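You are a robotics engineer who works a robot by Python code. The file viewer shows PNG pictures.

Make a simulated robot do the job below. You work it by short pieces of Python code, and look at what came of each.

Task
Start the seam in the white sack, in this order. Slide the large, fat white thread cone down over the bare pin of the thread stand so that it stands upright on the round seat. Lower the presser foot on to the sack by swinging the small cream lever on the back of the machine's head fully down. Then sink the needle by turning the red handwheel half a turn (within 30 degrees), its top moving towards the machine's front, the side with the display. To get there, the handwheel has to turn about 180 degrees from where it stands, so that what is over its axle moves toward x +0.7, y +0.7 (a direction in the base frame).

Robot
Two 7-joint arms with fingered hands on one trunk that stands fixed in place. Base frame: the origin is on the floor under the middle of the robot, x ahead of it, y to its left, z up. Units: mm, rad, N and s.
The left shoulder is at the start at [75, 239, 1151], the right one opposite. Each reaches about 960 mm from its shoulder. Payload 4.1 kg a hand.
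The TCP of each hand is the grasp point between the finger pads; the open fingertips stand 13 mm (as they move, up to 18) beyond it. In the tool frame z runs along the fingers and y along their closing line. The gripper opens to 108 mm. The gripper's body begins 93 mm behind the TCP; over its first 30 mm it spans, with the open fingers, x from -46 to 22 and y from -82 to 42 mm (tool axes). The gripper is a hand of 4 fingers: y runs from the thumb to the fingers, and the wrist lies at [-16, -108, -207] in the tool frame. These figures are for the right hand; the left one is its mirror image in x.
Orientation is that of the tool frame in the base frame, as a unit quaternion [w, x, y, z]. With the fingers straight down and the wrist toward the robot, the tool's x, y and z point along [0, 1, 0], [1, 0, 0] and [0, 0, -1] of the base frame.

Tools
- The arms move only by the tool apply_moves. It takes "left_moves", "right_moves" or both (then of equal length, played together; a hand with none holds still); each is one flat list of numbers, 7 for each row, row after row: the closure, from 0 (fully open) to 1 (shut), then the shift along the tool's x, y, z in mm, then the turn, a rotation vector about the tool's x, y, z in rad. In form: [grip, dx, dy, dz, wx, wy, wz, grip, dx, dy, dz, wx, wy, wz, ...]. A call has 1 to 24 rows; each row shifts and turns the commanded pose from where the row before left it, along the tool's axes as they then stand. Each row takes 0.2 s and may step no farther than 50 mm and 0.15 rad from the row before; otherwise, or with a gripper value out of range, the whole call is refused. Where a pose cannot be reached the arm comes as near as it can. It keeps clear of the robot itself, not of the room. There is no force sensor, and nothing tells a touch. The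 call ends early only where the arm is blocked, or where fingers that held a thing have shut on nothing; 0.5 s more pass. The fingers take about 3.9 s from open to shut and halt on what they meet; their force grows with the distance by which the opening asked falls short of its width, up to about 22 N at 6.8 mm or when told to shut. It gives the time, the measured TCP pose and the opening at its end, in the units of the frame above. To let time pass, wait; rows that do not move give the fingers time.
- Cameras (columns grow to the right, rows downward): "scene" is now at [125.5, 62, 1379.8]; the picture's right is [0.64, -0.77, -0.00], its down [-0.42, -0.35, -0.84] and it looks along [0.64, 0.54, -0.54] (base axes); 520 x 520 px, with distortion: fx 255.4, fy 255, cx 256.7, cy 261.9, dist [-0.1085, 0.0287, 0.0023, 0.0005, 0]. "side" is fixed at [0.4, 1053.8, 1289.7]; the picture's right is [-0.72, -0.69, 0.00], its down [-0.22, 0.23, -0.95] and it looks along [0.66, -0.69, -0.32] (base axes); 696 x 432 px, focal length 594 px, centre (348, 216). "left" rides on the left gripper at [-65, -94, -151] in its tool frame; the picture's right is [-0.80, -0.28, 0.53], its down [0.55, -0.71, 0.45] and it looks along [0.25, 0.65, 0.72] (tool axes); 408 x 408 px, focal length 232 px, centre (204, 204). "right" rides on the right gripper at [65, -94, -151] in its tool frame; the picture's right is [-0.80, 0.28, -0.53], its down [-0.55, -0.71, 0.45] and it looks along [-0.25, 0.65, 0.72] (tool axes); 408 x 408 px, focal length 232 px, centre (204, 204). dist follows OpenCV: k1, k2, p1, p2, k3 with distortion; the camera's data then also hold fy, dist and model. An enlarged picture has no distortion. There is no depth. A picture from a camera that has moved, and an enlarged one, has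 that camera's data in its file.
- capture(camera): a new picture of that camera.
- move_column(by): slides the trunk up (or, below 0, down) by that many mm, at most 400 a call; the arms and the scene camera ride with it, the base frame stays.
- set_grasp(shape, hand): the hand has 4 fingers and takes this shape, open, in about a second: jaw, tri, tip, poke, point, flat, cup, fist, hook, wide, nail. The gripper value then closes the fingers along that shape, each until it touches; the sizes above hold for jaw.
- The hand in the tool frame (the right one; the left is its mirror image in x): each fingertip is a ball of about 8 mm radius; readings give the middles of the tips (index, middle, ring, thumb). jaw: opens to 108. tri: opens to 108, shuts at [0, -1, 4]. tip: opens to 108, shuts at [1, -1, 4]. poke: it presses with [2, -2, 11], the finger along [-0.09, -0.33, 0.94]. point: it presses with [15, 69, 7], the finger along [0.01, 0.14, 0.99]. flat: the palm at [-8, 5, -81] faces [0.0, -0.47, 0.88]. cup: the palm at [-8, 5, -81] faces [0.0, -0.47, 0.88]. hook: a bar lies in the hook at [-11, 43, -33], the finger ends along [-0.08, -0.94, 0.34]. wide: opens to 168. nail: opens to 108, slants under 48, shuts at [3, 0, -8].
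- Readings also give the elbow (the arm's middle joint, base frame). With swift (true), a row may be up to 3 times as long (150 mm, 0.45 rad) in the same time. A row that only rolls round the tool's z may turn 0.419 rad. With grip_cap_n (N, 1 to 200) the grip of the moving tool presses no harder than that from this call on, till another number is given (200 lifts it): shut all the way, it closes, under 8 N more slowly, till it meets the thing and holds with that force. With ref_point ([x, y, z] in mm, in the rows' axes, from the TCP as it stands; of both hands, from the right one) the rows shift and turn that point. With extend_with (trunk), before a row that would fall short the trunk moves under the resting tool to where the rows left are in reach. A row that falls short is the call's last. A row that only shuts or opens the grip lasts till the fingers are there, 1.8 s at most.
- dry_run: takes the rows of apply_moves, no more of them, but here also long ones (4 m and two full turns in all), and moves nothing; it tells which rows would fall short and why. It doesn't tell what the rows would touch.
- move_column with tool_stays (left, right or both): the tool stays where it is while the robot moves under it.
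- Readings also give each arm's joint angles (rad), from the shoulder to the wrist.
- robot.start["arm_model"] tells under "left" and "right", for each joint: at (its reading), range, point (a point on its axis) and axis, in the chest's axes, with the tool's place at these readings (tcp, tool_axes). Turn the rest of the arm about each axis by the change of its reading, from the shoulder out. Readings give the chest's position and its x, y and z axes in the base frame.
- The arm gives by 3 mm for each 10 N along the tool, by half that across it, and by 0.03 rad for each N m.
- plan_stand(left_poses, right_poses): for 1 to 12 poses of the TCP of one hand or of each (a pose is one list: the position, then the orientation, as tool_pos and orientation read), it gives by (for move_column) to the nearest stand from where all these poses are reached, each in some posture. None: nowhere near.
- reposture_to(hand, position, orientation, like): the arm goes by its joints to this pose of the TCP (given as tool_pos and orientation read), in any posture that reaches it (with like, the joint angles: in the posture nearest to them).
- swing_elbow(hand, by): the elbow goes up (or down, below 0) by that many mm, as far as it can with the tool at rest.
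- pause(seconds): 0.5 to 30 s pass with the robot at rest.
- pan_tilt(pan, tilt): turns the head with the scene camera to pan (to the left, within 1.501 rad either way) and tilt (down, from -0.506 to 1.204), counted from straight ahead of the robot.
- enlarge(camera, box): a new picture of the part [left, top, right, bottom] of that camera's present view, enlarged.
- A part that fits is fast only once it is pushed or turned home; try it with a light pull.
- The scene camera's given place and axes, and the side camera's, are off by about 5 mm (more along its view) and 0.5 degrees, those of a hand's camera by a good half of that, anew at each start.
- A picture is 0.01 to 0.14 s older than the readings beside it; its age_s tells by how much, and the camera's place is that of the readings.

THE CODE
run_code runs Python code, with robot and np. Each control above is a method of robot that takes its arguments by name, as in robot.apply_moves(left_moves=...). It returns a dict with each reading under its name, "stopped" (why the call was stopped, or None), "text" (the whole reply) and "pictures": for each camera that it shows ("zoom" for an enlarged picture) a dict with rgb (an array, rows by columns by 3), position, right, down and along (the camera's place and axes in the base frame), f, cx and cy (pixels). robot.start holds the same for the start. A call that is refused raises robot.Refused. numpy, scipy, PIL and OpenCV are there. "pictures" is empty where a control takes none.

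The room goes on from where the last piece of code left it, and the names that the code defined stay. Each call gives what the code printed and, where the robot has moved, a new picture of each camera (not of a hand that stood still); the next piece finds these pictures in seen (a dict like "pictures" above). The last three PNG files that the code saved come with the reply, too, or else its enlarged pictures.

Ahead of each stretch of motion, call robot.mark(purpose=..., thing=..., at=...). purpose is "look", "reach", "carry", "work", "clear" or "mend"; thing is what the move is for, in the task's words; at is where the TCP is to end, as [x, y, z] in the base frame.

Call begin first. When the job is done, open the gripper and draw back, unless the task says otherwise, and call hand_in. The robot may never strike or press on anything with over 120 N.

Request:
begin()

```text
The code runs in /workdir/runs/start0.
time: 0.0
left_tool_pos: [463.0, 493.3, 1227.8]
left_orientation: [0.0, 0.707, 0.707, -0.001]
left_opening: 107.5
left_shape: jaw
left_fingertips: [[-8.8, 61.9, 4.5], [9.8, 62.2, 4.1], [27.8, 62.4, -0.5], [7.2, -60.9, 1.6]]
left_joint angles: [0.213, 1.669, 0.588, 2.08, 1.689, -1.67, 0.614]
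left_elbow: [113.5, 616.1, 1214.9]
right_tool_pos: [626.9, 56.2, 1178.0]
right_orientation: [-0.001, 0.708, 0.706, -0.001]
right_opening: 107.7
right_shape: jaw
right_fingertips: [[9.5, 61.2, 3.8], [-9.9, 62.4, 4.5], [-27.5, 61.3, -0.1], [-7.2, -60.5, 2.6]]
right_joint angles: [1.881, 0.614, -1.136, 1.412, -1.836, 1.613, -1.965]
right_elbow: [440.2, -281.5, 1324.5]
trunk travel left (down, up): [-658.0, 282.0]
chest position: [3.6, 2.0, 1149.9]
chest axes: [[1.0, 0.0, -0.0035], [0.0, 1.0, -0.0021], [0.0035, 0.0021, 1.0]]
head pan, tilt: [0.696, 0.571]
at 0 s; pictures: scene, right, left, side
```

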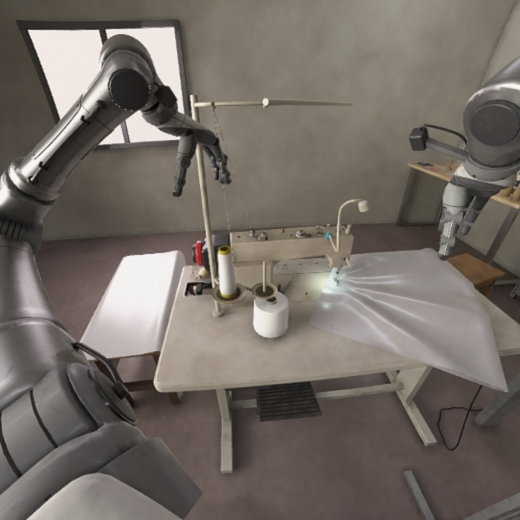

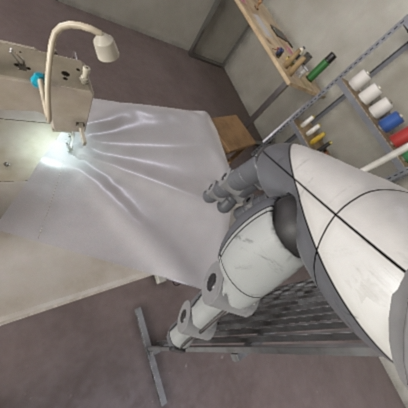

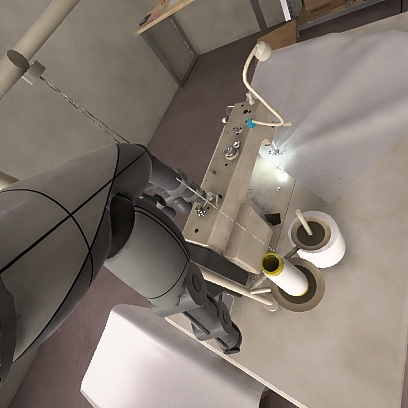

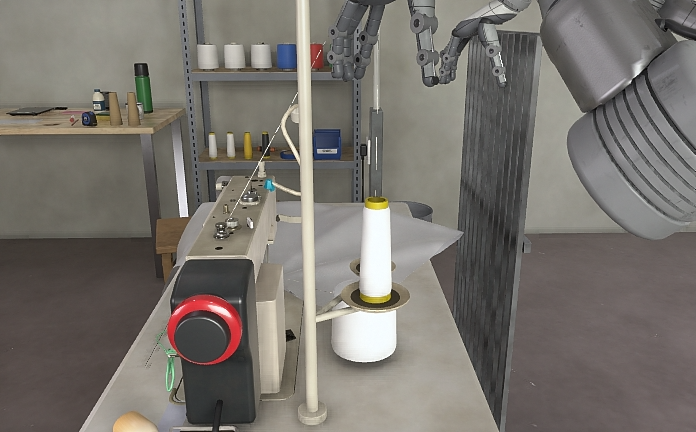

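```python
import numpy as np, cv2, json
from PIL import Image
print(robot.start.keys())
for k,v in robot.start['pictures'].items():
    print(k,{a:(b if a!='rgb' else b.shape) for a,b in v.items()})
print(robot.start['arm_model'])
Z={}
def zoom(name,cam,box):
    r=robot.enlarge(camera=cam,box=box)
    p=r['pictures']['zoom']; Z[name]=p
    Image.fromarray(p['rgb']).save(name+'.png')
    print(name,{a:(b if a!='rgb' else b.shape) for a,b in p.items()})
    return p
zoom('s1','scene',[175,215,305,345])
zoom('s2','scene',[290,190,410,310])
zoom('d1','side',[150,170,420,432])
```

```text
dict_keys(['stopped', 'text', 'time', 'left_tool_pos', 'left_orientation', 'left_opening', 'left_shape', 'left_fingertips', 'left_joint angles', 'left_elbow', 'right_tool_pos', 'right_orientation', 'right_opening', 'right_shape', 'right_fingertips', 'right_joint angles', 'right_elbow', 'trunk travel left (down, up)', 'chest position', 'chest axes', 'head pan, tilt', 'pictures', 'arm_model'])
scene {'position': array([ 125.5,   62. , 1379.8]), 'right': array([ 6.421e-01, -7.666e-01, -7.000e-04]), 'down': array([-0.4176, -0.349 , -0.8389]), 'along': array([ 0.6429,  0.5389, -0.5443]), 'f': 255.4, 'cx': 256.7, 'cy': 261.9, 'fy': 255.0, 'dist': array([-0.1085,  0.0287,  0.0023,  0.0005,  0.    ]), 'model': 'radial', 'age_s': 0.071, 'rgb': (520, 520, 3)}
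right {'position': array([ 532.6,  121.6, 1329.6]), 'right': array([ 0.2832, -0.7981,  0.5319]), 'down': array([-0.7058, -0.5489, -0.4479]), 'along': array([ 0.6494, -0.2487, -0.7187]), 'f': 231.9, 'cx': 204.0, 'cy': 204.0, 'age_s': 0.083, 'rgb': (408, 408, 3)}
left {'position': array([ 368.4,  427.3, 1379.9]), 'right': array([-0.2828, -0.7989, -0.5308]), 'down': array([-0.7069,  0.5477, -0.4477]), 'along': array([ 0.6484,  0.2485, -0.7196]), 'f': 231.9, 'cx': 204.0, 'cy': 204.0, 'age_s': 0.077, 'rgb': (408, 408, 3)}
side {'position': array([4.0000e-01, 1.0538e+03, 1.2897e+03]), 'right': array([-0.7233, -0.6905,  0.    ]), 'down': array([-0.2182,  0.2286, -0.9488]), 'along': array([ 0.6551, -0.6863, -0.316 ]), 'f': 593.5, 'cx': 348.0, 'cy': 216.0, 'age_s': 0.074, 'rgb': (432, 696, 3)}
{'left': {'at': [0.21293, 1.66923, 0.58887, 2.08008, 1.69, -1.66976, 0.61453], 'range': [[-1.15192, 2.96706], [-0.40143, 2.56563], [-2.56563, 2.56563], [0.03491, 2.51327], [-2.86234, 2.86234], [-2.00713, 2.00713], [-3.00197, 3.00197]], 'point': [[66.0, 163.3, 0.9], [70.6, 236.7, 1.5], [75.4, 350.8, 13.5], [108.6, 613.9, 64.0], [182.4, 578.8, 138.1], [343.9, 502.8, 288.9], [377.3, 503.0, 245.2]], 'axis': [[0.001, -0.9547, -0.2975], [0.9767, -0.0629, 0.2052], [-0.042, -0.9936, -0.1047], [0.7175, 0.043, -0.6952], [-0.5866, 0.5755, -0.5698], [-0.4583, -0.816, -0.3524], [-0.6066, -0.0027, 0.795]], 'slides': [False, False, False, False, False, False, False], 'tcp': [453.4, 487.3, 82.6], 'tool_axes': [[-0.0002, 1.0, 0.0033], [1.0, 0.0002, 0.006], [0.006, 0.0033, -1.0]]}, 'right': {'at': [1.88059, 0.61418, -1.13534, 1.41197, -1.83678, 1.61303, -1.96472], 'range': [[-1.15192, 2.96706], [-0.40143, 2.56563], [-2.56563, 2.56563], [0.03491, 2.51327], [-2.86234, 2.86234], [-2.00713, 2.00713], [-3.00197,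 3.00197]], 'point': [[66.0, -168.0, 0.2], [86.6, -233.3, 27.2], [190.5, -257.5, 69.9], [437.2, -283.3, 176.0], [494.2, -197.3, 215.0], [508.9, 34.7, 239.0], [542.2, 34.9, 195.2]], 'axis': [[-0.001, -0.9559, 0.2935], [0.3081, -0.2796, -0.9094], [0.9045, -0.2103, 0.3711], [-0.4038, -0.1417, 0.9038], [0.2788, 0.9219, 0.2691], [-0.7346, 0.3852, -0.5586], [0.6063, 0.003, -0.7953]], 'slides': [False, False, False, False, False, False, False], 'tcp': [618.2, 51.7, 32.7], 'tool_axes': [[-0.0006, 1.0, 0.0033], [1.0, 0.0006, 0.0056], [0.0056, 0.0033, -1.0]]}}
s1 {'position': array([ 125.5,   62. , 1379.8]), 'right': array([ 6.421e-01, -7.666e-01, -7.000e-04]), 'down': array([-0.4176, -0.349 , -0.8389]), 'along': array([ 0.6429,  0.5389, -0.5443]), 'f': 1000.8, 'cx': 327.6, 'cy': 187.4, 'age_s': 0.071, 'rgb': (520, 520, 3)}
s2 {'position': array([ 125.5,   62. , 1379.8]), 'right': array([ 6.421e-01, -7.666e-01, -7.000e-04]), 'down': array([-0.4176, -0.349 , -0.8389]), 'along': array([ 0.6429,  0.5389, -0.5443]), 'f': 1043.1, 'cx': -136.4, 'cy': 312.8, 'age_s': 0.071, 'rgb': (520, 520, 3)}
d1 {'position': array([4.0000e-01, 1.0538e+03, 1.2897e+03]), 'right': array([-0.7233, -0.6905,  0.    ]), 'down': array([-0.2182,  0.2286, -0.9488]), 'along': array([ 0.6551, -0.6863, -0.316 ]), 'f': 978.5, 'cx': 451.9, 'cy': 75.8, 'age_s': 0.074, 'rgb': (432, 696, 3)}
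at 0 s; pictures: s1.png, s2.png, d1.png
```

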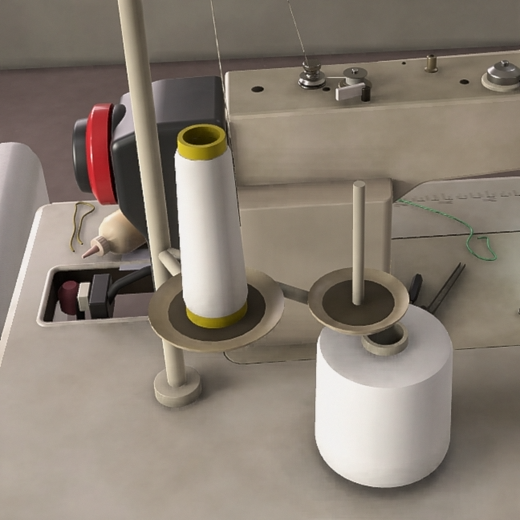

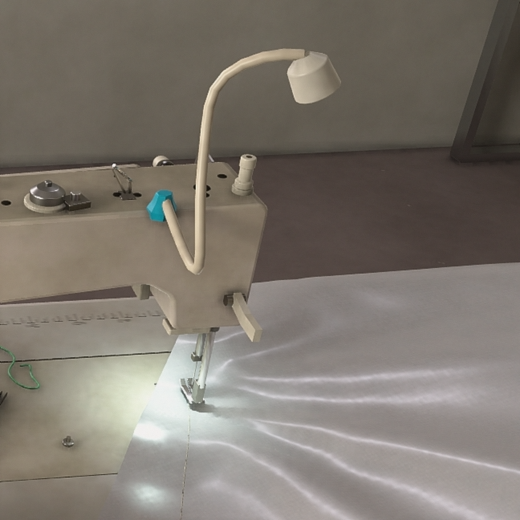

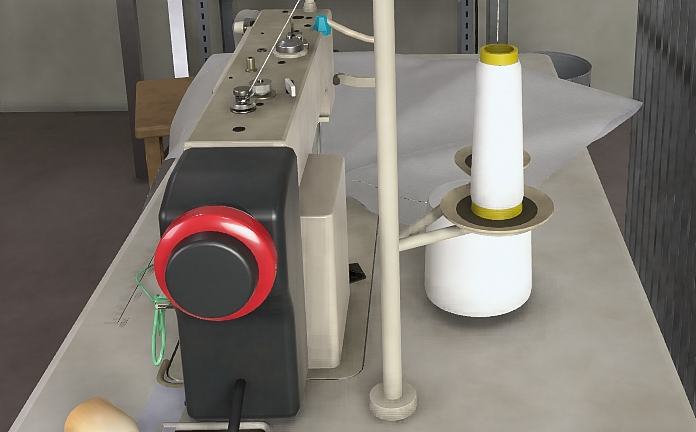

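```python
zoom('l1','left',[250,195,360,315])
zoom('r1','right',[20,60,130,170])
zoom('l2','left',[215,85,315,185])
```

```text
l1 {'position': array([ 368.4,  427.3, 1379.9]), 'right': array([-0.2828, -0.7989, -0.5308]), 'down': array([-0.7069,  0.5477, -0.4477]), 'along': array([ 0.6484,  0.2485, -0.7196]), 'f': 788.3, 'cx': -139.4, 'cy': 30.6, 'age_s': 0.077, 'rgb': (408, 408, 3)}
r1 {'position': array([ 532.6,  121.6, 1329.6]), 'right': array([ 0.2832, -0.7981,  0.5319]), 'down': array([-0.7058, -0.5489, -0.4479]), 'along': array([ 0.6494, -0.2487, -0.7187]), 'f': 860.0, 'cx': 682.5, 'cy': 534.1, 'age_s': 0.083, 'rgb': (408, 408, 3)}
l2 {'position': array([ 368.4,  427.3, 1379.9]), 'right': array([-0.2828, -0.7989, -0.5308]), 'down': array([-0.7069,  0.5477, -0.4477]), 'along': array([ 0.6484,  0.2485, -0.7196]), 'f': 945.9, 'cx': -44.9, 'cy': 485.5, 'age_s': 0.077, 'rgb': (408, 408, 3)}
at 0 s; pictures: l1.png, r1.png, l2.png
```

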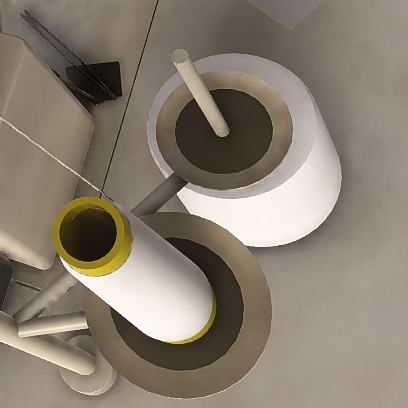

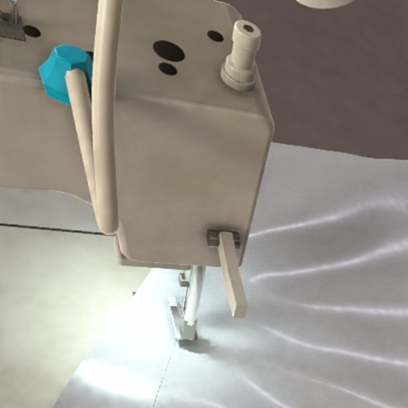

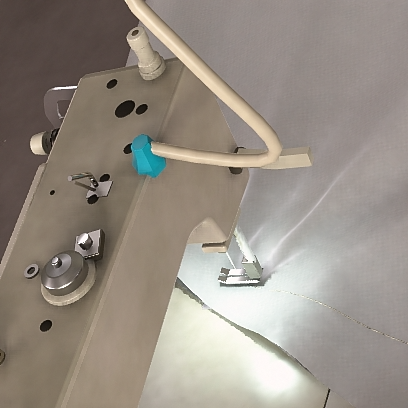

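```python
zoom('s3','scene',[240,250,300,345])
zoom('d2','side',[150,275,270,385])
zoom('d3','side',[240,170,340,250])
```

```text
s3 {'position': array([ 125.5,   62. , 1379.8]), 'right': array([ 6.421e-01, -7.666e-01, -7.000e-04]), 'down': array([-0.4176, -0.349 , -0.8389]), 'along': array([ 0.6429,  0.5389, -0.5443]), 'f': 1380.2, 'cx': 187.3, 'cy': 64.7, 'age_s': 0.071, 'rgb': (520, 520, 3)}
d2 {'position': array([4.0000e-01, 1.0538e+03, 1.2897e+03]), 'right': array([-0.7233, -0.6905,  0.    ]), 'down': array([-0.2182,  0.2286, -0.9488]), 'along': array([ 0.6551, -0.6863, -0.316 ]), 'f': 2330.7, 'cx': 890.0, 'cy': -231.7, 'age_s': 0.074, 'rgb': (432, 696, 3)}
d3 {'position': array([4.0000e-01, 1.0538e+03, 1.2897e+03]), 'right': array([-0.7233, -0.6905,  0.    ]), 'down': array([-0.2182,  0.2286, -0.9488]), 'along': array([ 0.6551, -0.6863, -0.316 ]), 'f': 3204.7, 'cx': 661.2, 'cy': 248.4, 'age_s': 0.074, 'rgb': (432, 696, 3)}
at 0 s; pictures: s3.png, d2.png, d3.png
```

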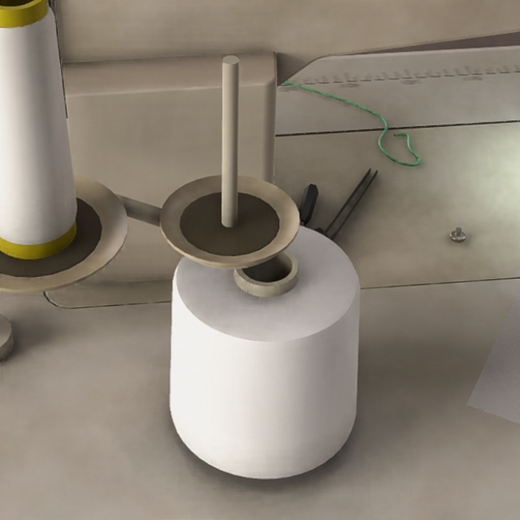

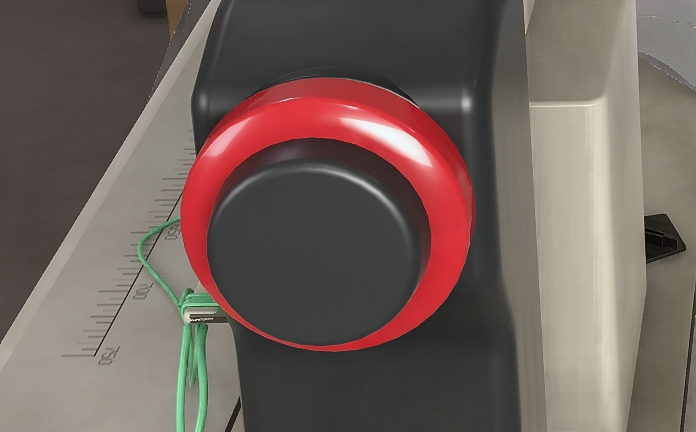

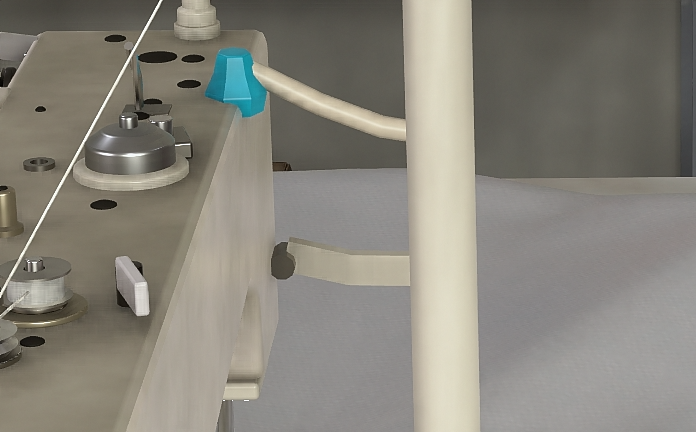

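```python
def ray(p,u,v):
    if isinstance(p,str): p=Z[p]
    x=(u-p['cx'])/p['f']; y=(v-p['cy'])/p.get('fy',p['f'])
    if 'dist' in p:
        K=np.array([[p['f'],0,p['cx']],[0,p['fy'],p['cy']],[0,0,1]])
        x,y=cv2.undistortPoints(np.array([[[u,v]]],float),K,np.array(p['dist']))[0,0]
    d=p['along']+x*p['right']+y*p['down']
    return np.array(p['position']),d/np.linalg.norm(d)
def tri(*obs):
    A=np.zeros((3,3));b=np.zeros(3);R=[]
    for o in obs:
        c,d=ray(*o);M=np.eye(3)-np.outer(d,d);A+=M;b+=M@c;R.append((c,M))
    x=np.linalg.solve(A,b)
    return x.round(1),[round(float(np.linalg.norm(M@(x-c))),1) for c,M in R]
def onz(p,u,v,z):
    c,d=ray(p,u,v);return c+d*(z-c[2])/d[2]
def proj(p,X):
    if isinstance(p,str): p=Z[p]
    d=np.array(X,float)-p['position']
    x=d@p['right']/(d@p['along']);y=d@p['down']/(d@p['along'])
    if 'dist' in p:
        k1,k2,p1,p2,k3=p['dist'];r2=x*x+y*y;k=1+k1*r2+k2*r2**2
        x,y=x*k+2*p1*x*y+p2*(r2+2*x*x),y*k+p1*(r2+2*y*y)+2*p2*x*y
    return np.stack([p['cx']+p['f']*x,p['cy']+p.get('fy',p['f'])*y],-1)
for k,v in robot.start['pictures'].items(): Z[k+'0']=v
print('pin top',tri(('s3',231,59),('l1',180,56)))
print('pin base',tri(('s3',229.5,224),('l1',223,131)))
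print('yellow top',tri(('s1',201.5,136),('l1',88,231),('d1',498.5,48)))
print('lever tip',tri(('s2',257,335),('r1',240,311),('l2',310,157)))
print('lever pivot',tri(('s2',234,299),('r1',225,238),('l2',238,160),('d3',284,261)))
print('blue',tri(('s2',162,194),('r1',68,52),('l2',141,143),('d3',235,51)))
print('pressure knob',tri(('s2',248,157),('r1',248,28),('l2',135,35)))
print('pole base',tri(('s1',177,381),('d1',393,395),('l1',88,365)))
print('tension',tri(('s2',47,183),('l2',55,262),('d3',128,116)))
print('cone top',tri(('s3',266,266),('l1',226,118)))
print('lamp bend',tri(('s2',196,270),('r1',107,228),('l2',273,159)))
```

```text
pin top (array([ 563.7,  404.4, 1021.2]), [2.2, 2.2])
pin base (array([563.9, 403.9, 919.4]), [2.4, 2.4])
yellow top (array([ 495.9,  478.5, 1060.4]), [1.2, 2.0, 1.2])
lever tip (array([872.8, 271.7, 895.9]), [4.2, 0.7, 3.8])
lever pivot (array([912.5, 307.5, 896. ]), [4.2, 0.8, 3.3, 1.2])
blue (array([861.9, 366.3, 998.9]), [2.6, 0.9, 3.1, 1.6])
pressure knob (array([ 929.7,  327.3, 1018. ]), [3.8, 0.2, 3.7])
pole base (array([527.3, 573.1, 764. ]), [3.5, 1.5, 4.0])
tension (array([ 818.2,  447.1, 1000.2]), [2.1, 2.9, 1.2])
cone top (array([586.8, 395.9, 879.8]), [2.4, 2.4])
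lamp bend (array([811.7, 309.9, 970.9]), [4.0, 0.4, 3.6])
at 0 s; pictures: none, as the robot has not moved
```

```python
zoom('s4','scene',[180,228,235,283])
zoom('s5','scene',[160,85,290,215])
zoom('d4','side',[310,0,530,130])
print('seat',tri(('s3',229.5,224),('l1',223,131),('d1',492,161)))
```

```text
s4 {'position': array([ 125.5,   62. , 1379.8]), 'right': array([ 6.421e-01, -7.666e-01, -7.000e-04]), 'down': array([-0.4176, -0.349 , -0.8389]), 'along': array([ 0.6429,  0.5389, -0.5443]), 'f': 2372.7, 'cx': 721.2, 'cy': 321.0, 'age_s': 0.071, 'rgb': (520, 520, 3)}
s5 {'position': array([ 125.5,   62. , 1379.8]), 'right': array([ 6.421e-01, -7.666e-01, -7.000e-04]), 'down': array([-0.4176, -0.349 , -0.8389]), 'along': array([ 0.6429,  0.5389, -0.5443]), 'f': 928.5, 'cx': 384.6, 'cy': 691.8, 'age_s': 0.071, 'rgb': (520, 520, 3)}
d4 {'position': array([4.0000e-01, 1.0538e+03, 1.2897e+03]), 'right': array([-0.7233, -0.6905,  0.    ]), 'down': array([-0.2182,  0.2286, -0.9488]), 'along': array([ 0.6551, -0.6863, -0.316 ]), 'f': 1877.5, 'cx': 120.2, 'cy': 683.3, 'age_s': 0.074, 'rgb': (432, 696, 3)}
seat (array([565.6, 404.8, 917.6]), [2.3, 2.9, 1.1])
at 0 s; pictures: s4.png, s5.png, d4.png
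```

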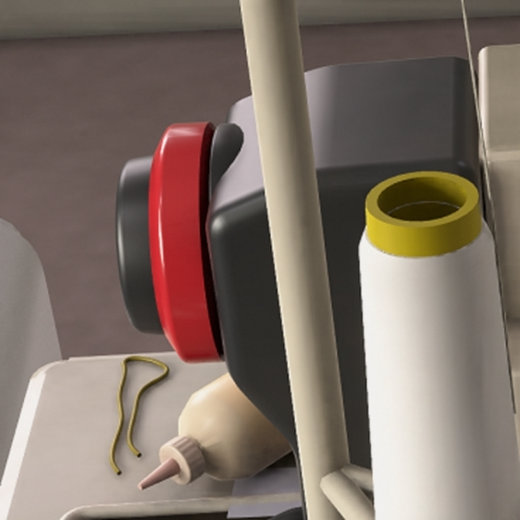

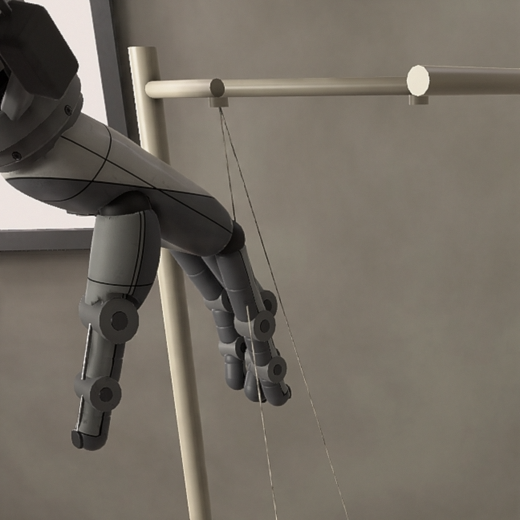

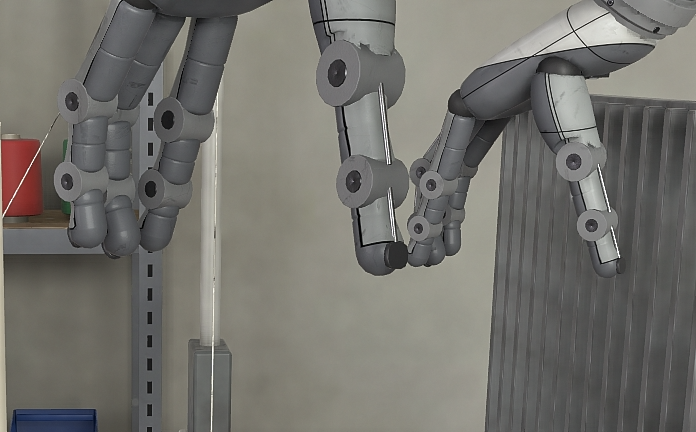

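```python
zoom('d5','side',[305,245,425,375])
zoom('l3','left',[0,0,160,200])
zoom('l4','left',[160,160,300,340])
```

```text
d5 {'position': array([4.0000e-01, 1.0538e+03, 1.2897e+03]), 'right': array([-0.7233, -0.6905,  0.    ]), 'down': array([-0.2182,  0.2286, -0.9488]), 'along': array([ 0.6551, -0.6863, -0.316 ]), 'f': 1972.1, 'cx': 291.5, 'cy': -96.4, 'age_s': 0.074, 'rgb': (432, 696, 3)}
l3 {'position': array([ 368.4,  427.3, 1379.9]), 'right': array([-0.2828, -0.7989, -0.5308]), 'down': array([-0.7069,  0.5477, -0.4477]), 'along': array([ 0.6484,  0.2485, -0.7196]), 'f': 473.0, 'cx': 416.2, 'cy': 416.2, 'age_s': 0.077, 'rgb': (408, 408, 3)}
l4 {'position': array([ 368.4,  427.3, 1379.9]), 'right': array([-0.2828, -0.7989, -0.5308]), 'down': array([-0.7069,  0.5477, -0.4477]), 'along': array([ 0.6484,  0.2485, -0.7196]), 'f': 525.5, 'cx': 145.1, 'cy': 99.7, 'age_s': 0.077, 'rgb': (408, 408, 3)}
at 0 s; pictures: d5.png, l3.png, l4.png
```

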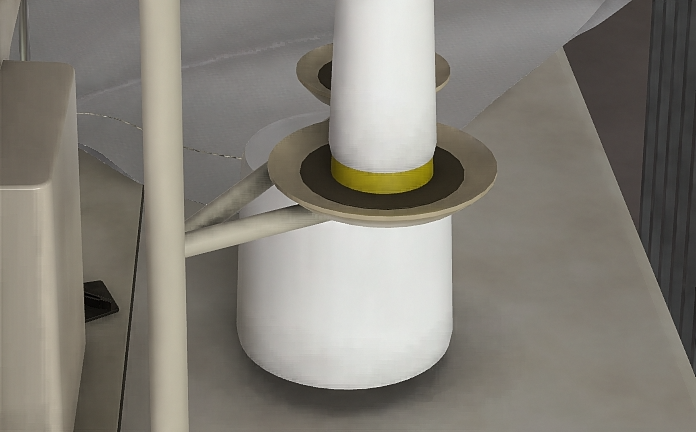

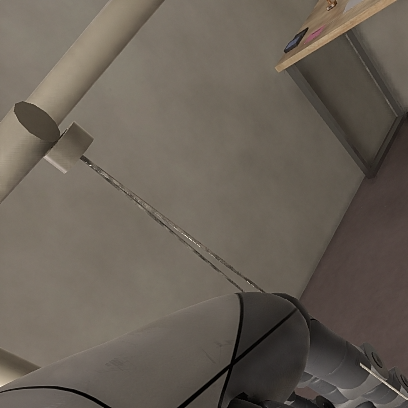

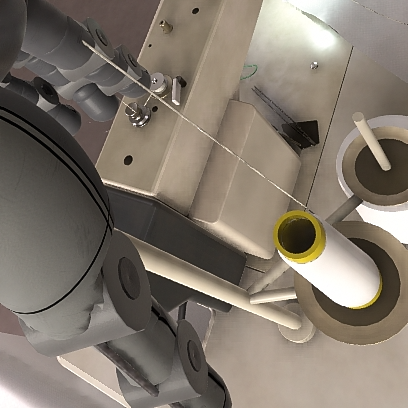

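```python
from scipy.spatial.transform import Rotation as Rot
def q2R(q): return Rot.from_quat([q[1],q[2],q[3],q[0]]).as_matrix()
def R2q(R):
    q=Rot.from_matrix(R).as_quat(); return [float(q[3]),float(q[0]),float(q[1]),float(q[2])]
def tips(r,h):
    return np.array(r[h+'_tool_pos'])+np.array(r[h+'_fingertips'])@q2R(r[h+'_orientation']).T
S=robot.start
zoom('s6','scene',[420,200,480,265])
def draw(name,pts,out=None,scale=2,lines=None,p=None):
    p=p or Z[name]; im=cv2.resize(p['rgb'],None,fx=scale,fy=scale,interpolation=cv2.INTER_CUBIC).copy()
    for X in pts:
        uv=(proj(p,X))*scale
        cv2.circle(im,(int(round(uv[0])),int(round(uv[1]))),3,(255,0,0),-1)
    for L in (lines or []):
        uv=(proj(p,L))*scale
        cv2.polylines(im,[np.round(uv*16).astype(np.int32)],False,(0,255,0),1,cv2.LINE_AA,4)
    Image.fromarray(im).save((out or name+'_o')+'.png')
T=np.vstack([tips(S,'left'),tips(S,'right')])
print(T)
for n in ['s5','d4','s6']:
    print(n,proj(n,T).round(1)); draw(n,T)
```

```text
s6 {'position': array([ 125.5,   62. , 1379.8]), 'right': array([ 6.421e-01, -7.666e-01, -7.000e-04]), 'down': array([-0.4176, -0.349 , -0.8389]), 'along': array([ 0.6429,  0.5389, -0.5443]), 'f': 1849.8, 'cx': -1234.2, 'cy': 495.0, 'age_s': 0.071, 'rgb': (520, 520, 3)}
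[[ 524.89358197  484.49358197 1223.224903  ]
 [ 525.19412883  503.09412883 1223.59816955]
 [ 525.40061699  521.10061699 1228.1724178 ]
 [ 402.09779063  500.49779063 1226.27595786]
 [ 688.11563466   65.526852   1174.026852  ]
 [ 689.25876531   46.12353781 1173.32353781]
 [ 688.12199916   28.52670156 1177.92670156]
 [ 566.37276148   49.17118421 1175.57118421]]
s5 [[ 274.9  393.7]
 [ 254.2  387.8]
 [ 234.2  375.4]
 [  89.   431.1]
 [1084.9  567.7]
 [1130.   578.9]
 [1177.   581.4]
 [1086.5  671.9]]
d4 [[154.4 232.1]
 [121.9 234.1]
 [ 89.5 225. ]
 [379.4 247.3]
 [418.2 254.4]
 [434.6 253.2]
 [452.5 243.9]
 [607.1 263.9]]
s6 [[-1452.8   -98.9]
 [-1493.9  -110.7]
 [-1533.8  -135.3]
 [-1823.1   -24.4]
 [  160.9   247.8]
 [  250.8   270.2]
 [  344.4   275.1]
 [  164.1   455.4]]
at 0 s; pictures: s5_o.png, d4_o.png, s6_o.png
```

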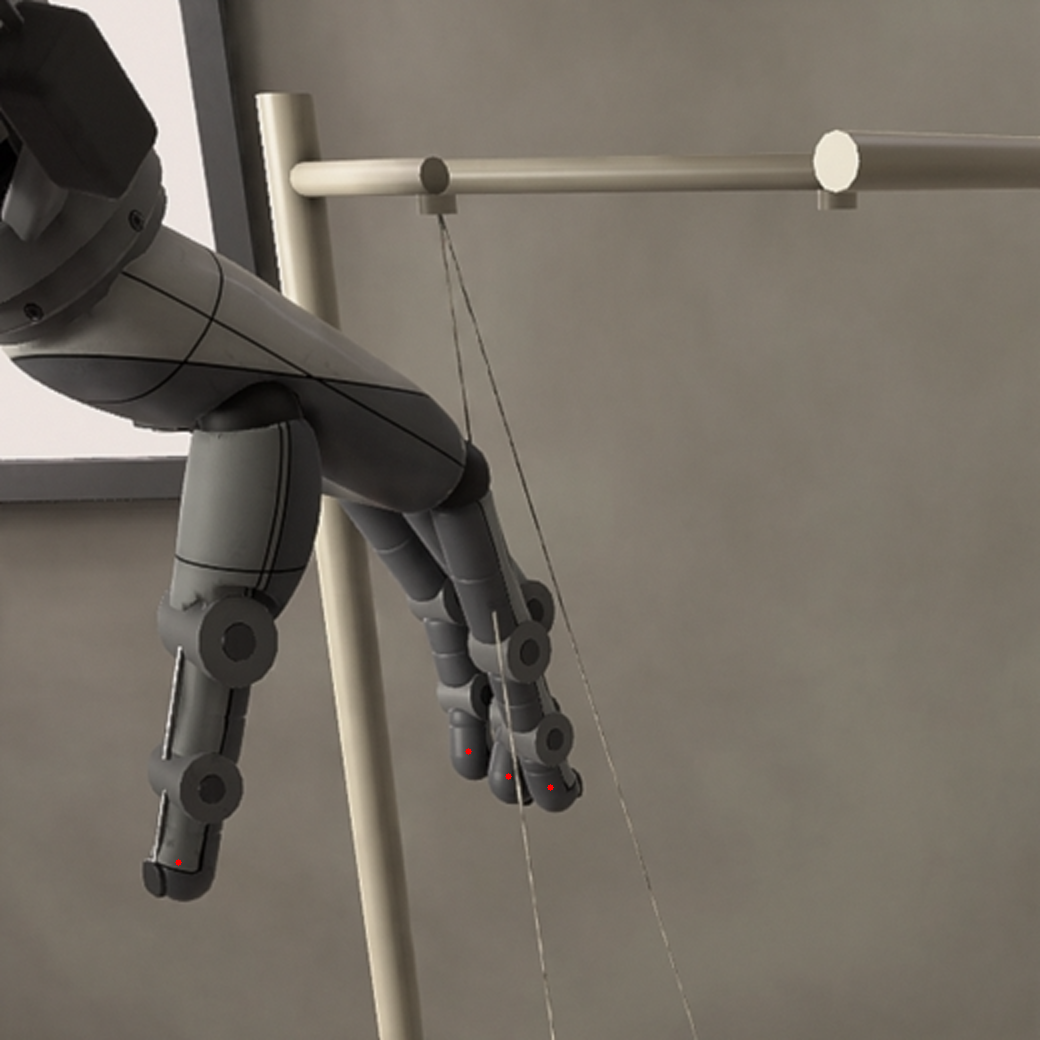

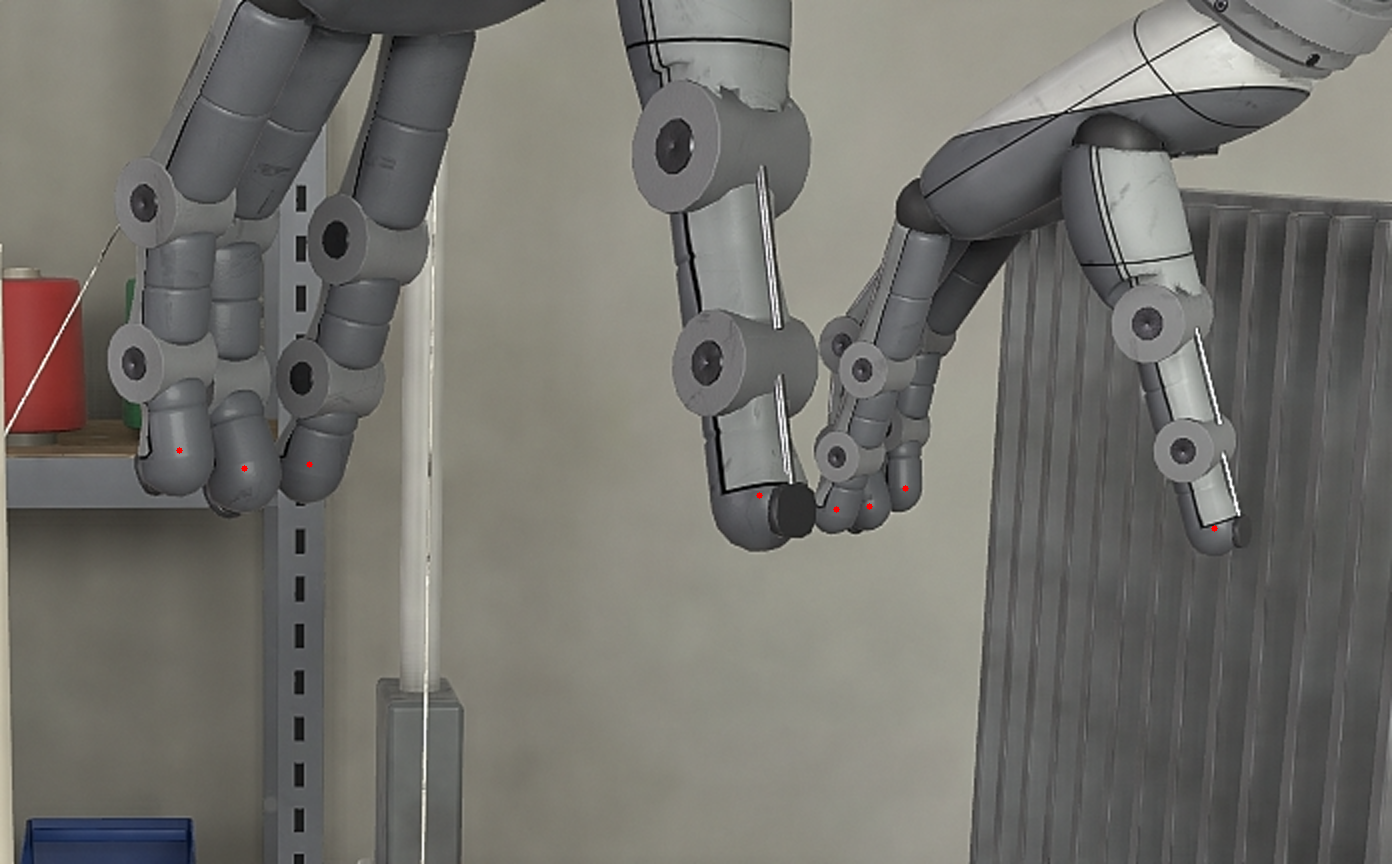

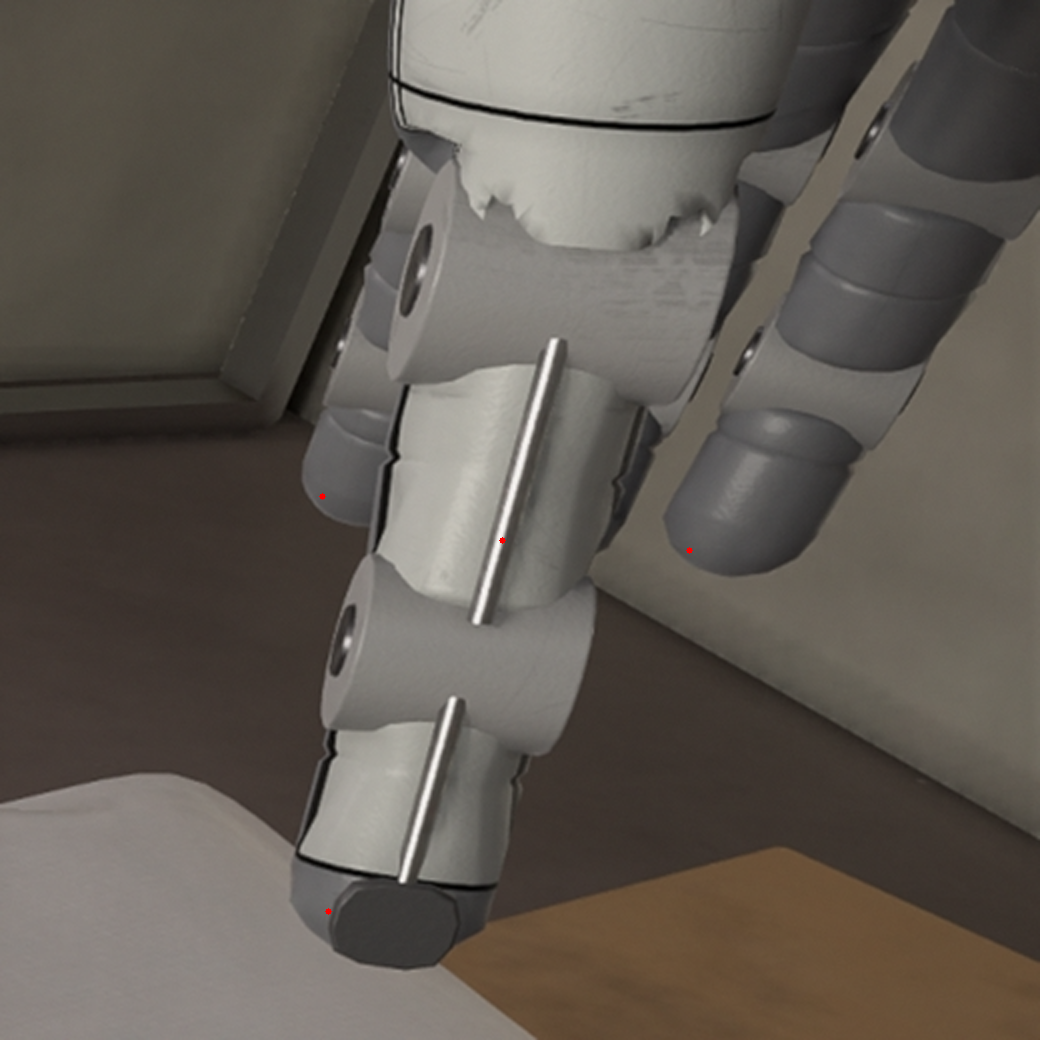

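```python
from scipy.optimize import least_squares
RAW={k:dict(v) for k,v in Z.items()}
def camof(n):
    if n.startswith('scene') or (n[0]=='s' and not n.startswith('side')): return 'scene'
    if n.startswith('side') or n[0]=='d': return 'side'
    return 'left' if n[0]=='l' else 'right'
CAMS=['scene','side','left','right']
CORR={c:np.zeros(6) for c in CAMS}
def corrected(p,c6):
    q=dict(p); R=np.stack([p['right'],p['down'],p['along']],1)
    R2=R@Rot.from_rotvec(c6[:3]).as_matrix()
    q['right'],q['down'],q['along']=R2.T; q['position']=p['position']+R@c6[3:]
    return q
def refresh():
    for n in RAW: Z[n]=corrected(RAW[n],CORR[camof(n)])
def zoom(name,cam,box):
    r=robot.enlarge(camera=cam,box=[int(b) for b in box])
    p=r['pictures']['zoom']; RAW[name]=p; Z[name]=corrected(p,CORR[cam])
    Image.fromarray(p['rgb']).save(name+'.png')
    return Z[name]
OBS={
'pintop':[('s3',231,59),('l1',180,56)],
'pinbase':[('s3',229.5,224),('l1',223,131)],
'ytop':[('s1',201.5,136),('l1',88,231),('d1',498.5,48)],
'levtip':[('s2',257,335),('r1',240,311),('l2',310,157)],
'levpiv':[('s2',234,299),('r1',225,238),('l2',238,160),('d3',284,261)],
'blue':[('s2',162,194),('r1',68,52),('l2',141,143),('d3',235,51)],
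'pknob':[('s2',248,157),('r1',248,28),('l2',135,35)],
'tens':[('s2',47,183),('l2',55,262),('d3',128,116)],
'hole1':[('s2',221,176),('r1',215.5,36),('l2',112,83.5),('d3',115.5,38.5)],
'hole2':[('r1',169,51),('l2',125,108.5),('d3',157,57)],
'hole3':[('r1',168,69),('l2',141.5,109),('d3',192.5,58.5)],
'hole4':[('s2',6,203),('l2',46,325.5),('d3',103.5,204.5)],
'hole5':[('s1',257.5,89),('l4',128.5,160),('d1',238.5,129)],
'screw':[('s3',458,234),('l4',315,66)],
'brass':[('s1',432,56),('l4',164,23),('d1',250,58)],
}
KNOWN=[(T[0],('s5',275,394)),(T[1],('s5',255,390)),(T[2],('s5',235,379)),(T[3],('s5',92,436)),
(T[0],('d4',154,235)),(T[1],('d4',122,238)),(T[2],('d4',89,230)),(T[3],('d4',379,253)),(T[4],('d4',418,256)),(T[5],('d4',434,255)),(T[6],('d4',452,247)),(T[7],('d4',606,266)),
(T[6],('s6',367,255)),(T[7],('s6',196,440))]
def bundle(verbose=True):
    names=list(OBS); X0=np.array([tri(*OBS[n])[0] for n in names])
    def f(x):
        C=dict(zip(CAMS,x[:24].reshape(4,6))); X=x[24:].reshape(-1,3); r=[]
        P={n:corrected(RAW[n],C[camof(n)]) for n in set([o[0] for k in names for o in OBS[k]]+[o[0] for _,o in KNOWN])}
        for c in CAMS:
            k=1 if c in('scene','side') else .6
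            r+=list(C[c][:3]/(0.006*k))+list(C[c][3:]/(np.array([3.5,3.5,6])*k))
        for n,Xi in zip(names,X):
            for o in OBS[n]:
                p=P[o[0]];d=(Xi-p['position'])@p['along']
                r+=list((proj(p,Xi)-o[1:3])*d/p['f']/0.8)
        for Xi,o in KNOWN:
            p=P[o[0]];d=(Xi-p['position'])@p['along']
            r+=list((proj(p,Xi)-o[1:3])*d/p['f']/1.5)
        return np.array(r)
    s=least_squares(f,np.r_[np.zeros(24),X0.ravel()],x_scale=np.r_[np.tile([.005]*3+[3]*3,4),np.ones(X0.size)],loss='soft_l1')
    for c,v in zip(CAMS,s.x[:24].reshape(4,6)): CORR[c]=v; print(c,np.degrees(v[:3]).round(2),v[3:].round(1))
    refresh()
    if verbose:
        for n in names: print(n,tri(*OBS[n]))
    print('cost',s.cost)
bundle()
```

```text
scene [ 0.05 -0.19  0.65] [-1.4 -0.4  2.6]
side [-0.06  0.06 -0.11] [-0.1 -2.3  1.2]
left [ 0.11 -0.13  0.09] [-2.2 -0.7  0.2]
right [ 0.03 -0.05  0.02] [-0.  -0.3 -1.2]
pintop (array([ 564.4,  407.4, 1021.6]), [0.1, 0.1])
pinbase (array([564.3, 407.3, 920.1]), [0.1, 0.1])
ytop (array([ 495.3,  480. , 1062.9]), [0.2, 0.2, 0.1])
levtip (array([875. , 274.5, 893.4]), [0.2, 0.2, 0.1])
levpiv (array([910.5, 309.3, 897.3]), [0.5, 0.6, 0.4, 0.8])
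blue (array([ 860.4,  367.7, 1000.1]), [1.0, 0.3, 0.4, 0.6])
pknob (array([ 932. ,  329.7, 1016.4]), [0.2, 0.2, 0.3])
tens (array([ 816. ,  448.5, 1002.1]), [0.7, 0.4, 0.4])
hole1 (array([948.4, 354.1, 986.4]), [0.4, 0.1, 0.4, 0.1])
hole2 (array([917.8, 358.4, 985.9]), [0.3, 0.3, 0.1])
hole3 (array([906.5, 351. , 985.9]), [0.4, 0.3, 0.1])
hole4 (array([796.6, 474.3, 982.7]), [0.1, 0.2, 0.1])
hole5 (array([678.8, 609.2, 979.6]), [0.6, 0.3, 0.3])
screw (array([805.1, 396.9, 761.6]), [0.6, 0.6])
brass (array([798.9, 510.3, 995. ]), [0.9, 1.3, 0.6])
cost 10.842059443354254
at 0 s; pictures: none, as the robot has not moved
```

```python
def circ(c,r,n=(0,0,1),N=180):
    n=np.array(n,float);n/=np.linalg.norm(n)
    a=np.cross(n,[1,0,0] if abs(n[2])>.9 else [0,0,1]);a/=np.linalg.norm(a);b=np.cross(n,a)
    t=np.linspace(0,2*np.pi,N+1)
    return np.array(c)+r*(np.outer(np.cos(t),a)+np.outer(np.sin(t),b))
def cdist(name,C,u,v):
    P=proj(name,C).astype(np.float32)
    p=Z[name]; d=(C.mean(0)-p['position'])@p['along']
    A=proj(name,C);a=A[:-1];b=A[1:];q=np.array([u,v],float)
    t=np.clip(((q-a)*(b-a)).sum(1)/((b-a)**2).sum(1),0,1)
    dd=np.linalg.norm(a+t[:,None]*(b-a)-q,axis=1).min()
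    return dd*np.sign(cv2.pointPolygonTest(P,(float(u),float(v)),False))*d/p['f']
top=[('s3',173,275),('s3',360,283),('s3',268,341),('s3',305,230),('s3',200,320),('s3',335,322),('l1',147,125),('l1',230,53),('l1',319,125),('l1',238,197),('d5',244,150),('d5',290,116)]
bot=[('s3',170,405),('s3',357,415),('s3',265,478),('s3',200,457),('s3',330,457),('l1',342,175),('l1',262,247),('d5',237,320),('d5',453,320),('d5',345,389)]
def f(x):
    return [cdist(n,circ([x[0],x[1],x[2]],x[3]),u,v) for n,u,v in top]+[cdist(n,circ([x[0],x[1],x[4]],x[5]),u,v) for n,u,v in bot]
s=least_squares(f,[587,396,870,50,765,53]);print(s.x.round(1),np.round(s.fun,1));cone=s.x
col=[('s3',234,268),('s3',298,266),('s3',266,286)]
s=least_squares(lambda x:[cdist(n,circ([cone[0],cone[1],x[0]],x[1]),u,v) for n,u,v in col],[880,17]);print('collar',s.x,s.fun)
seat=[('s3',160,220),('s3',299,220),('s3',230,176),('s3',230,266),('l1',157,130),('l1',293,132),('l1',225,71),('l1',225,190),('d5',296,71),('d5',450,71)]
s=least_squares(lambda x:[cdist(n,circ(x[:3],x[3]),u,v) for n,u,v in seat],[564,407,920,36]);print('seat',s.x,s.fun.round(1));seatp=s.x
seat2=[('s1',149,310),('s1',284,303),('s1',215,349),('l1',272,305),('l1',180,398),('l1',175,212),('d5',268,168),('d5',497,168),('d5',385,221)]
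s=least_squares(lambda x:[cdist(n,circ(x[:3],x[3]),u,v) for n,u,v in seat2],[495,480,920,50]);print('seat2',s.x,s.fun.round(1))
L=[circ(cone[:3],cone[3]),circ([cone[0],cone[1],cone[4]],cone[5]),circ(seatp[:3],seatp[3])]
for n in ['s3','l1','d5']: draw(n,[],lines=L)
```

```text
[587.3 399.7 871.6  49.4 773.7  54.3] [-1.7 -1.3  0.6  1.8  0.4  0.4 -0.9 -0.2 -0.6  1.7  0.2  0.8 -0.2 -0.2
  0.1  0.4  1.   0.6  1.   0.4 -2.2 -1.9]
collar [880.98836954  17.36568522] [-0.66905144  0.54135039  0.1672131 ]
seat [563.94076917 407.11153389 923.96708229  35.97344927] [-0.1  0.3 -0.1 -0.5 -0.   0.5 -0.2  0.3  0.  -0.5]
seat2 [494.94866618 480.34177303 924.01975238  47.85221402] [ 0.2  0.3  2.  -0.   0.5 -0.6  0.4 -1.3 -2. ]
at 0 s; pictures: s3_o.png, l1_o.png, d5_o.png
```

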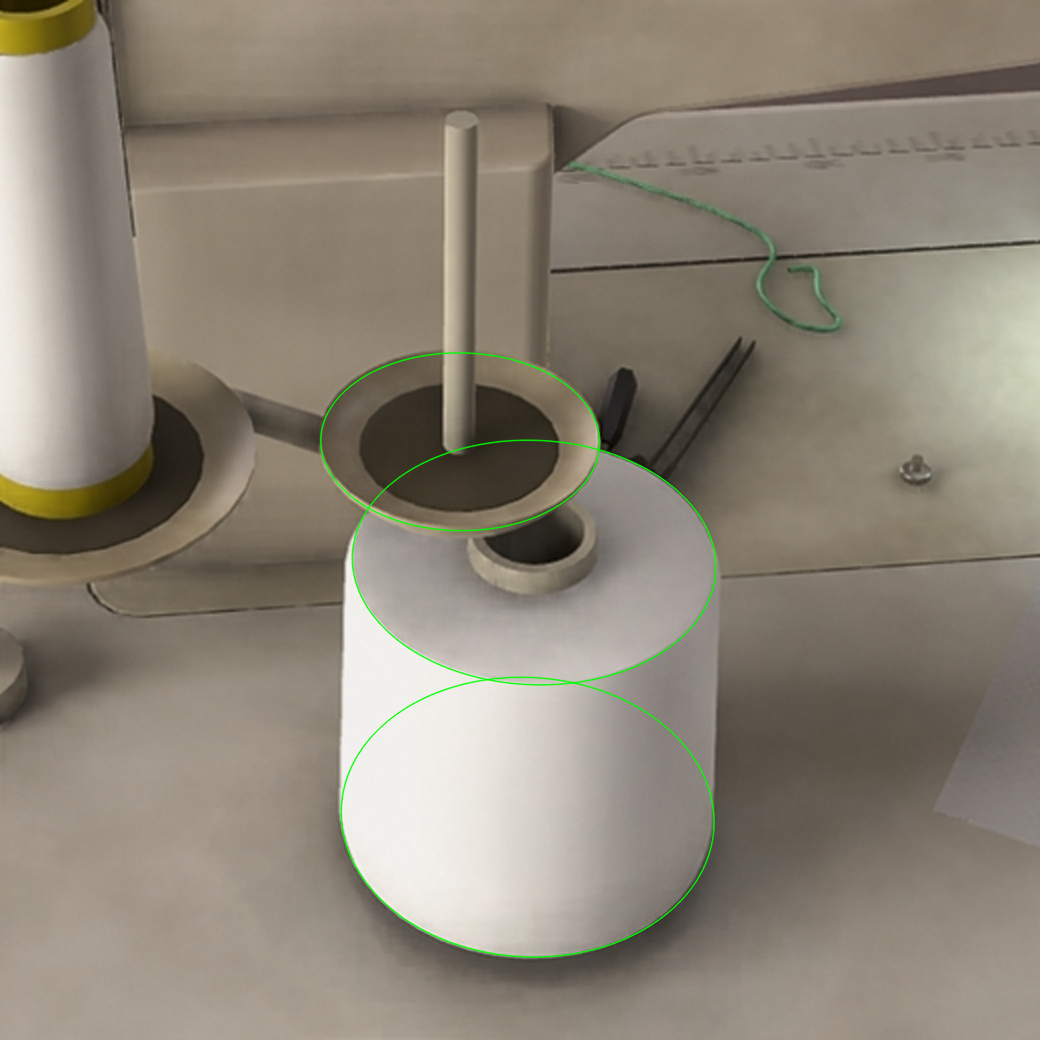

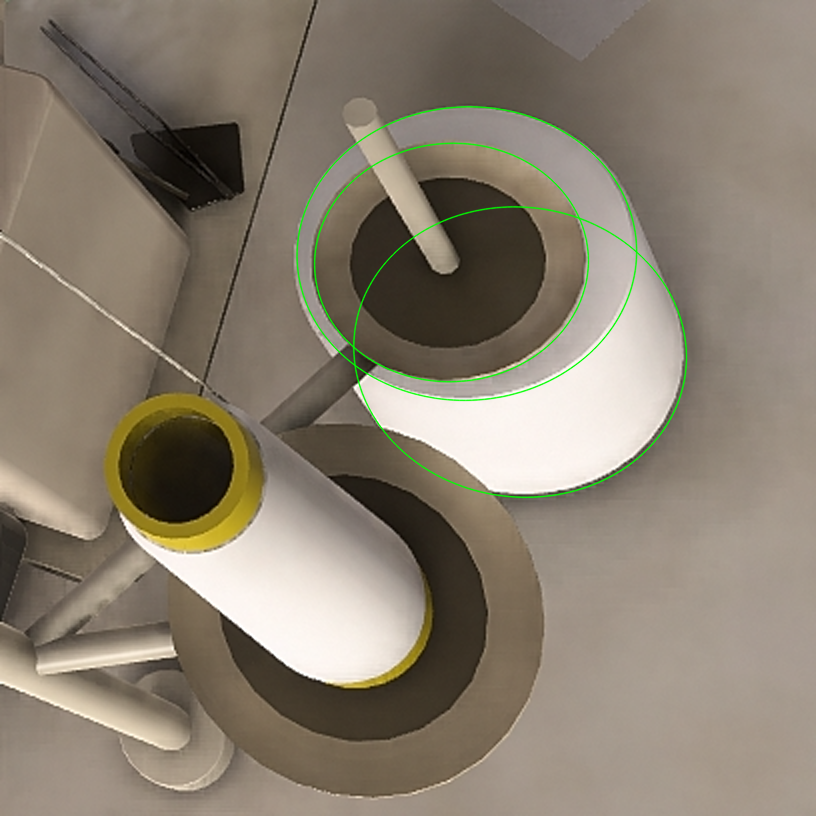

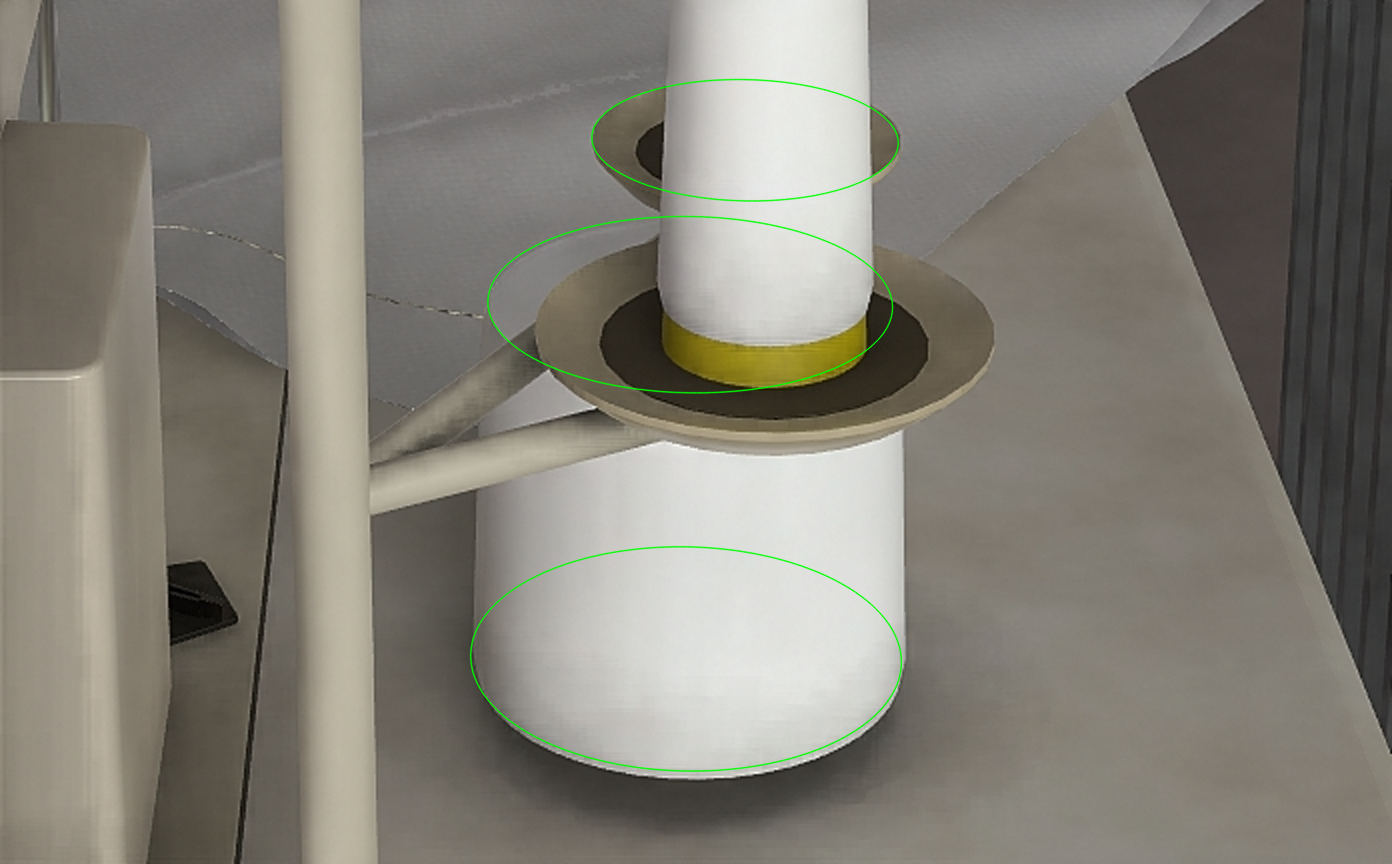

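```python
print('sack corner',tri(('s3',468,405),('l1',291,29)))
print('bed corner',tri(('s3',50,303),('l1',37,296),('d1',360,374)))
print('box top corner',tri(('s3',273,80),('l4',252,103),('d5',73,66)))
print('pole foot',tri(('s1',177,381),('d1',393,395),('l1',88,365)))
print('arm joint',tri(('s1',166,255),('d5',186,244),('l1',20,328)))
print('guide',tri(('s5',220,108),('l3',82,156)))
for zt in (756,759):
    a=onz('s3',360,289,zt);b=onz('s3',519,278,zt);c=onz('s3',80,308,zt);d=onz('s2',118,473,zt)
    e=onz('d5',143,187,zt);g=onz('d5',119,430,zt);h=onz('l1',158,0,zt);i=onz('l1',103,187,zt)
    P=np.array([a,b,c,d,e,g,h,i])[:,:2]
    U,Sg,Vt=np.linalg.svd(P-P.mean(0));print(zt,Vt[0],np.degrees(np.arctan2(Vt[0][1],Vt[0][0])),((P-P.mean(0))@Vt[1]).round(1))
for uv in [(158,388),(420,365),(185,267)]: print(onz('scene0',*uv,757).round())
for uv in [(500,432),(432,262),(80,432),(185,258)]: print(onz('side0',*uv,757).round())
zoom('d6','side',[160,285,250,370])
zoom('s7','scene',[320,235,365,290])
zoom('r2','right',[55,110,100,160])
```

```text
sack corner (array([677. , 313.2, 757.6]), [0.6, 0.6])
bed corner (array([581.3, 575.6, 762.1]), [7.0, 14.4, 9.1])
box top corner (array([700. , 479.3, 909.6]), [1.0, 3.8, 3.5])
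pole foot (array([525.5, 575.2, 768.9]), [1.7, 1.2, 1.0])
arm joint (array([524. , 567.6, 910.1]), [1.0, 1.8, 1.1])
guide (array([ 497.8,  481.5, 1371.9]), [0.4, 0.4])
756 [-0.70647026  0.70774273] 134.9484471164901 [ 0.  -0.3  1.   0.6 -0.5 -1.5  0.4  0.3]
759 [-0.70552687  0.70868317] 134.8721251011903 [-1.2 -1.4 -0.5 -0.5  1.3  0.   1.3  1. ]
[233. 498. 757.]
[737. -19. 757.]
[630. 905. 757.]
[316. 422. 757.]
[734.   2. 757.]
[728. 817. 757.]
[1165.  384.  757.]
at 0 s; pictures: d6.png, s7.png, r2.png
```

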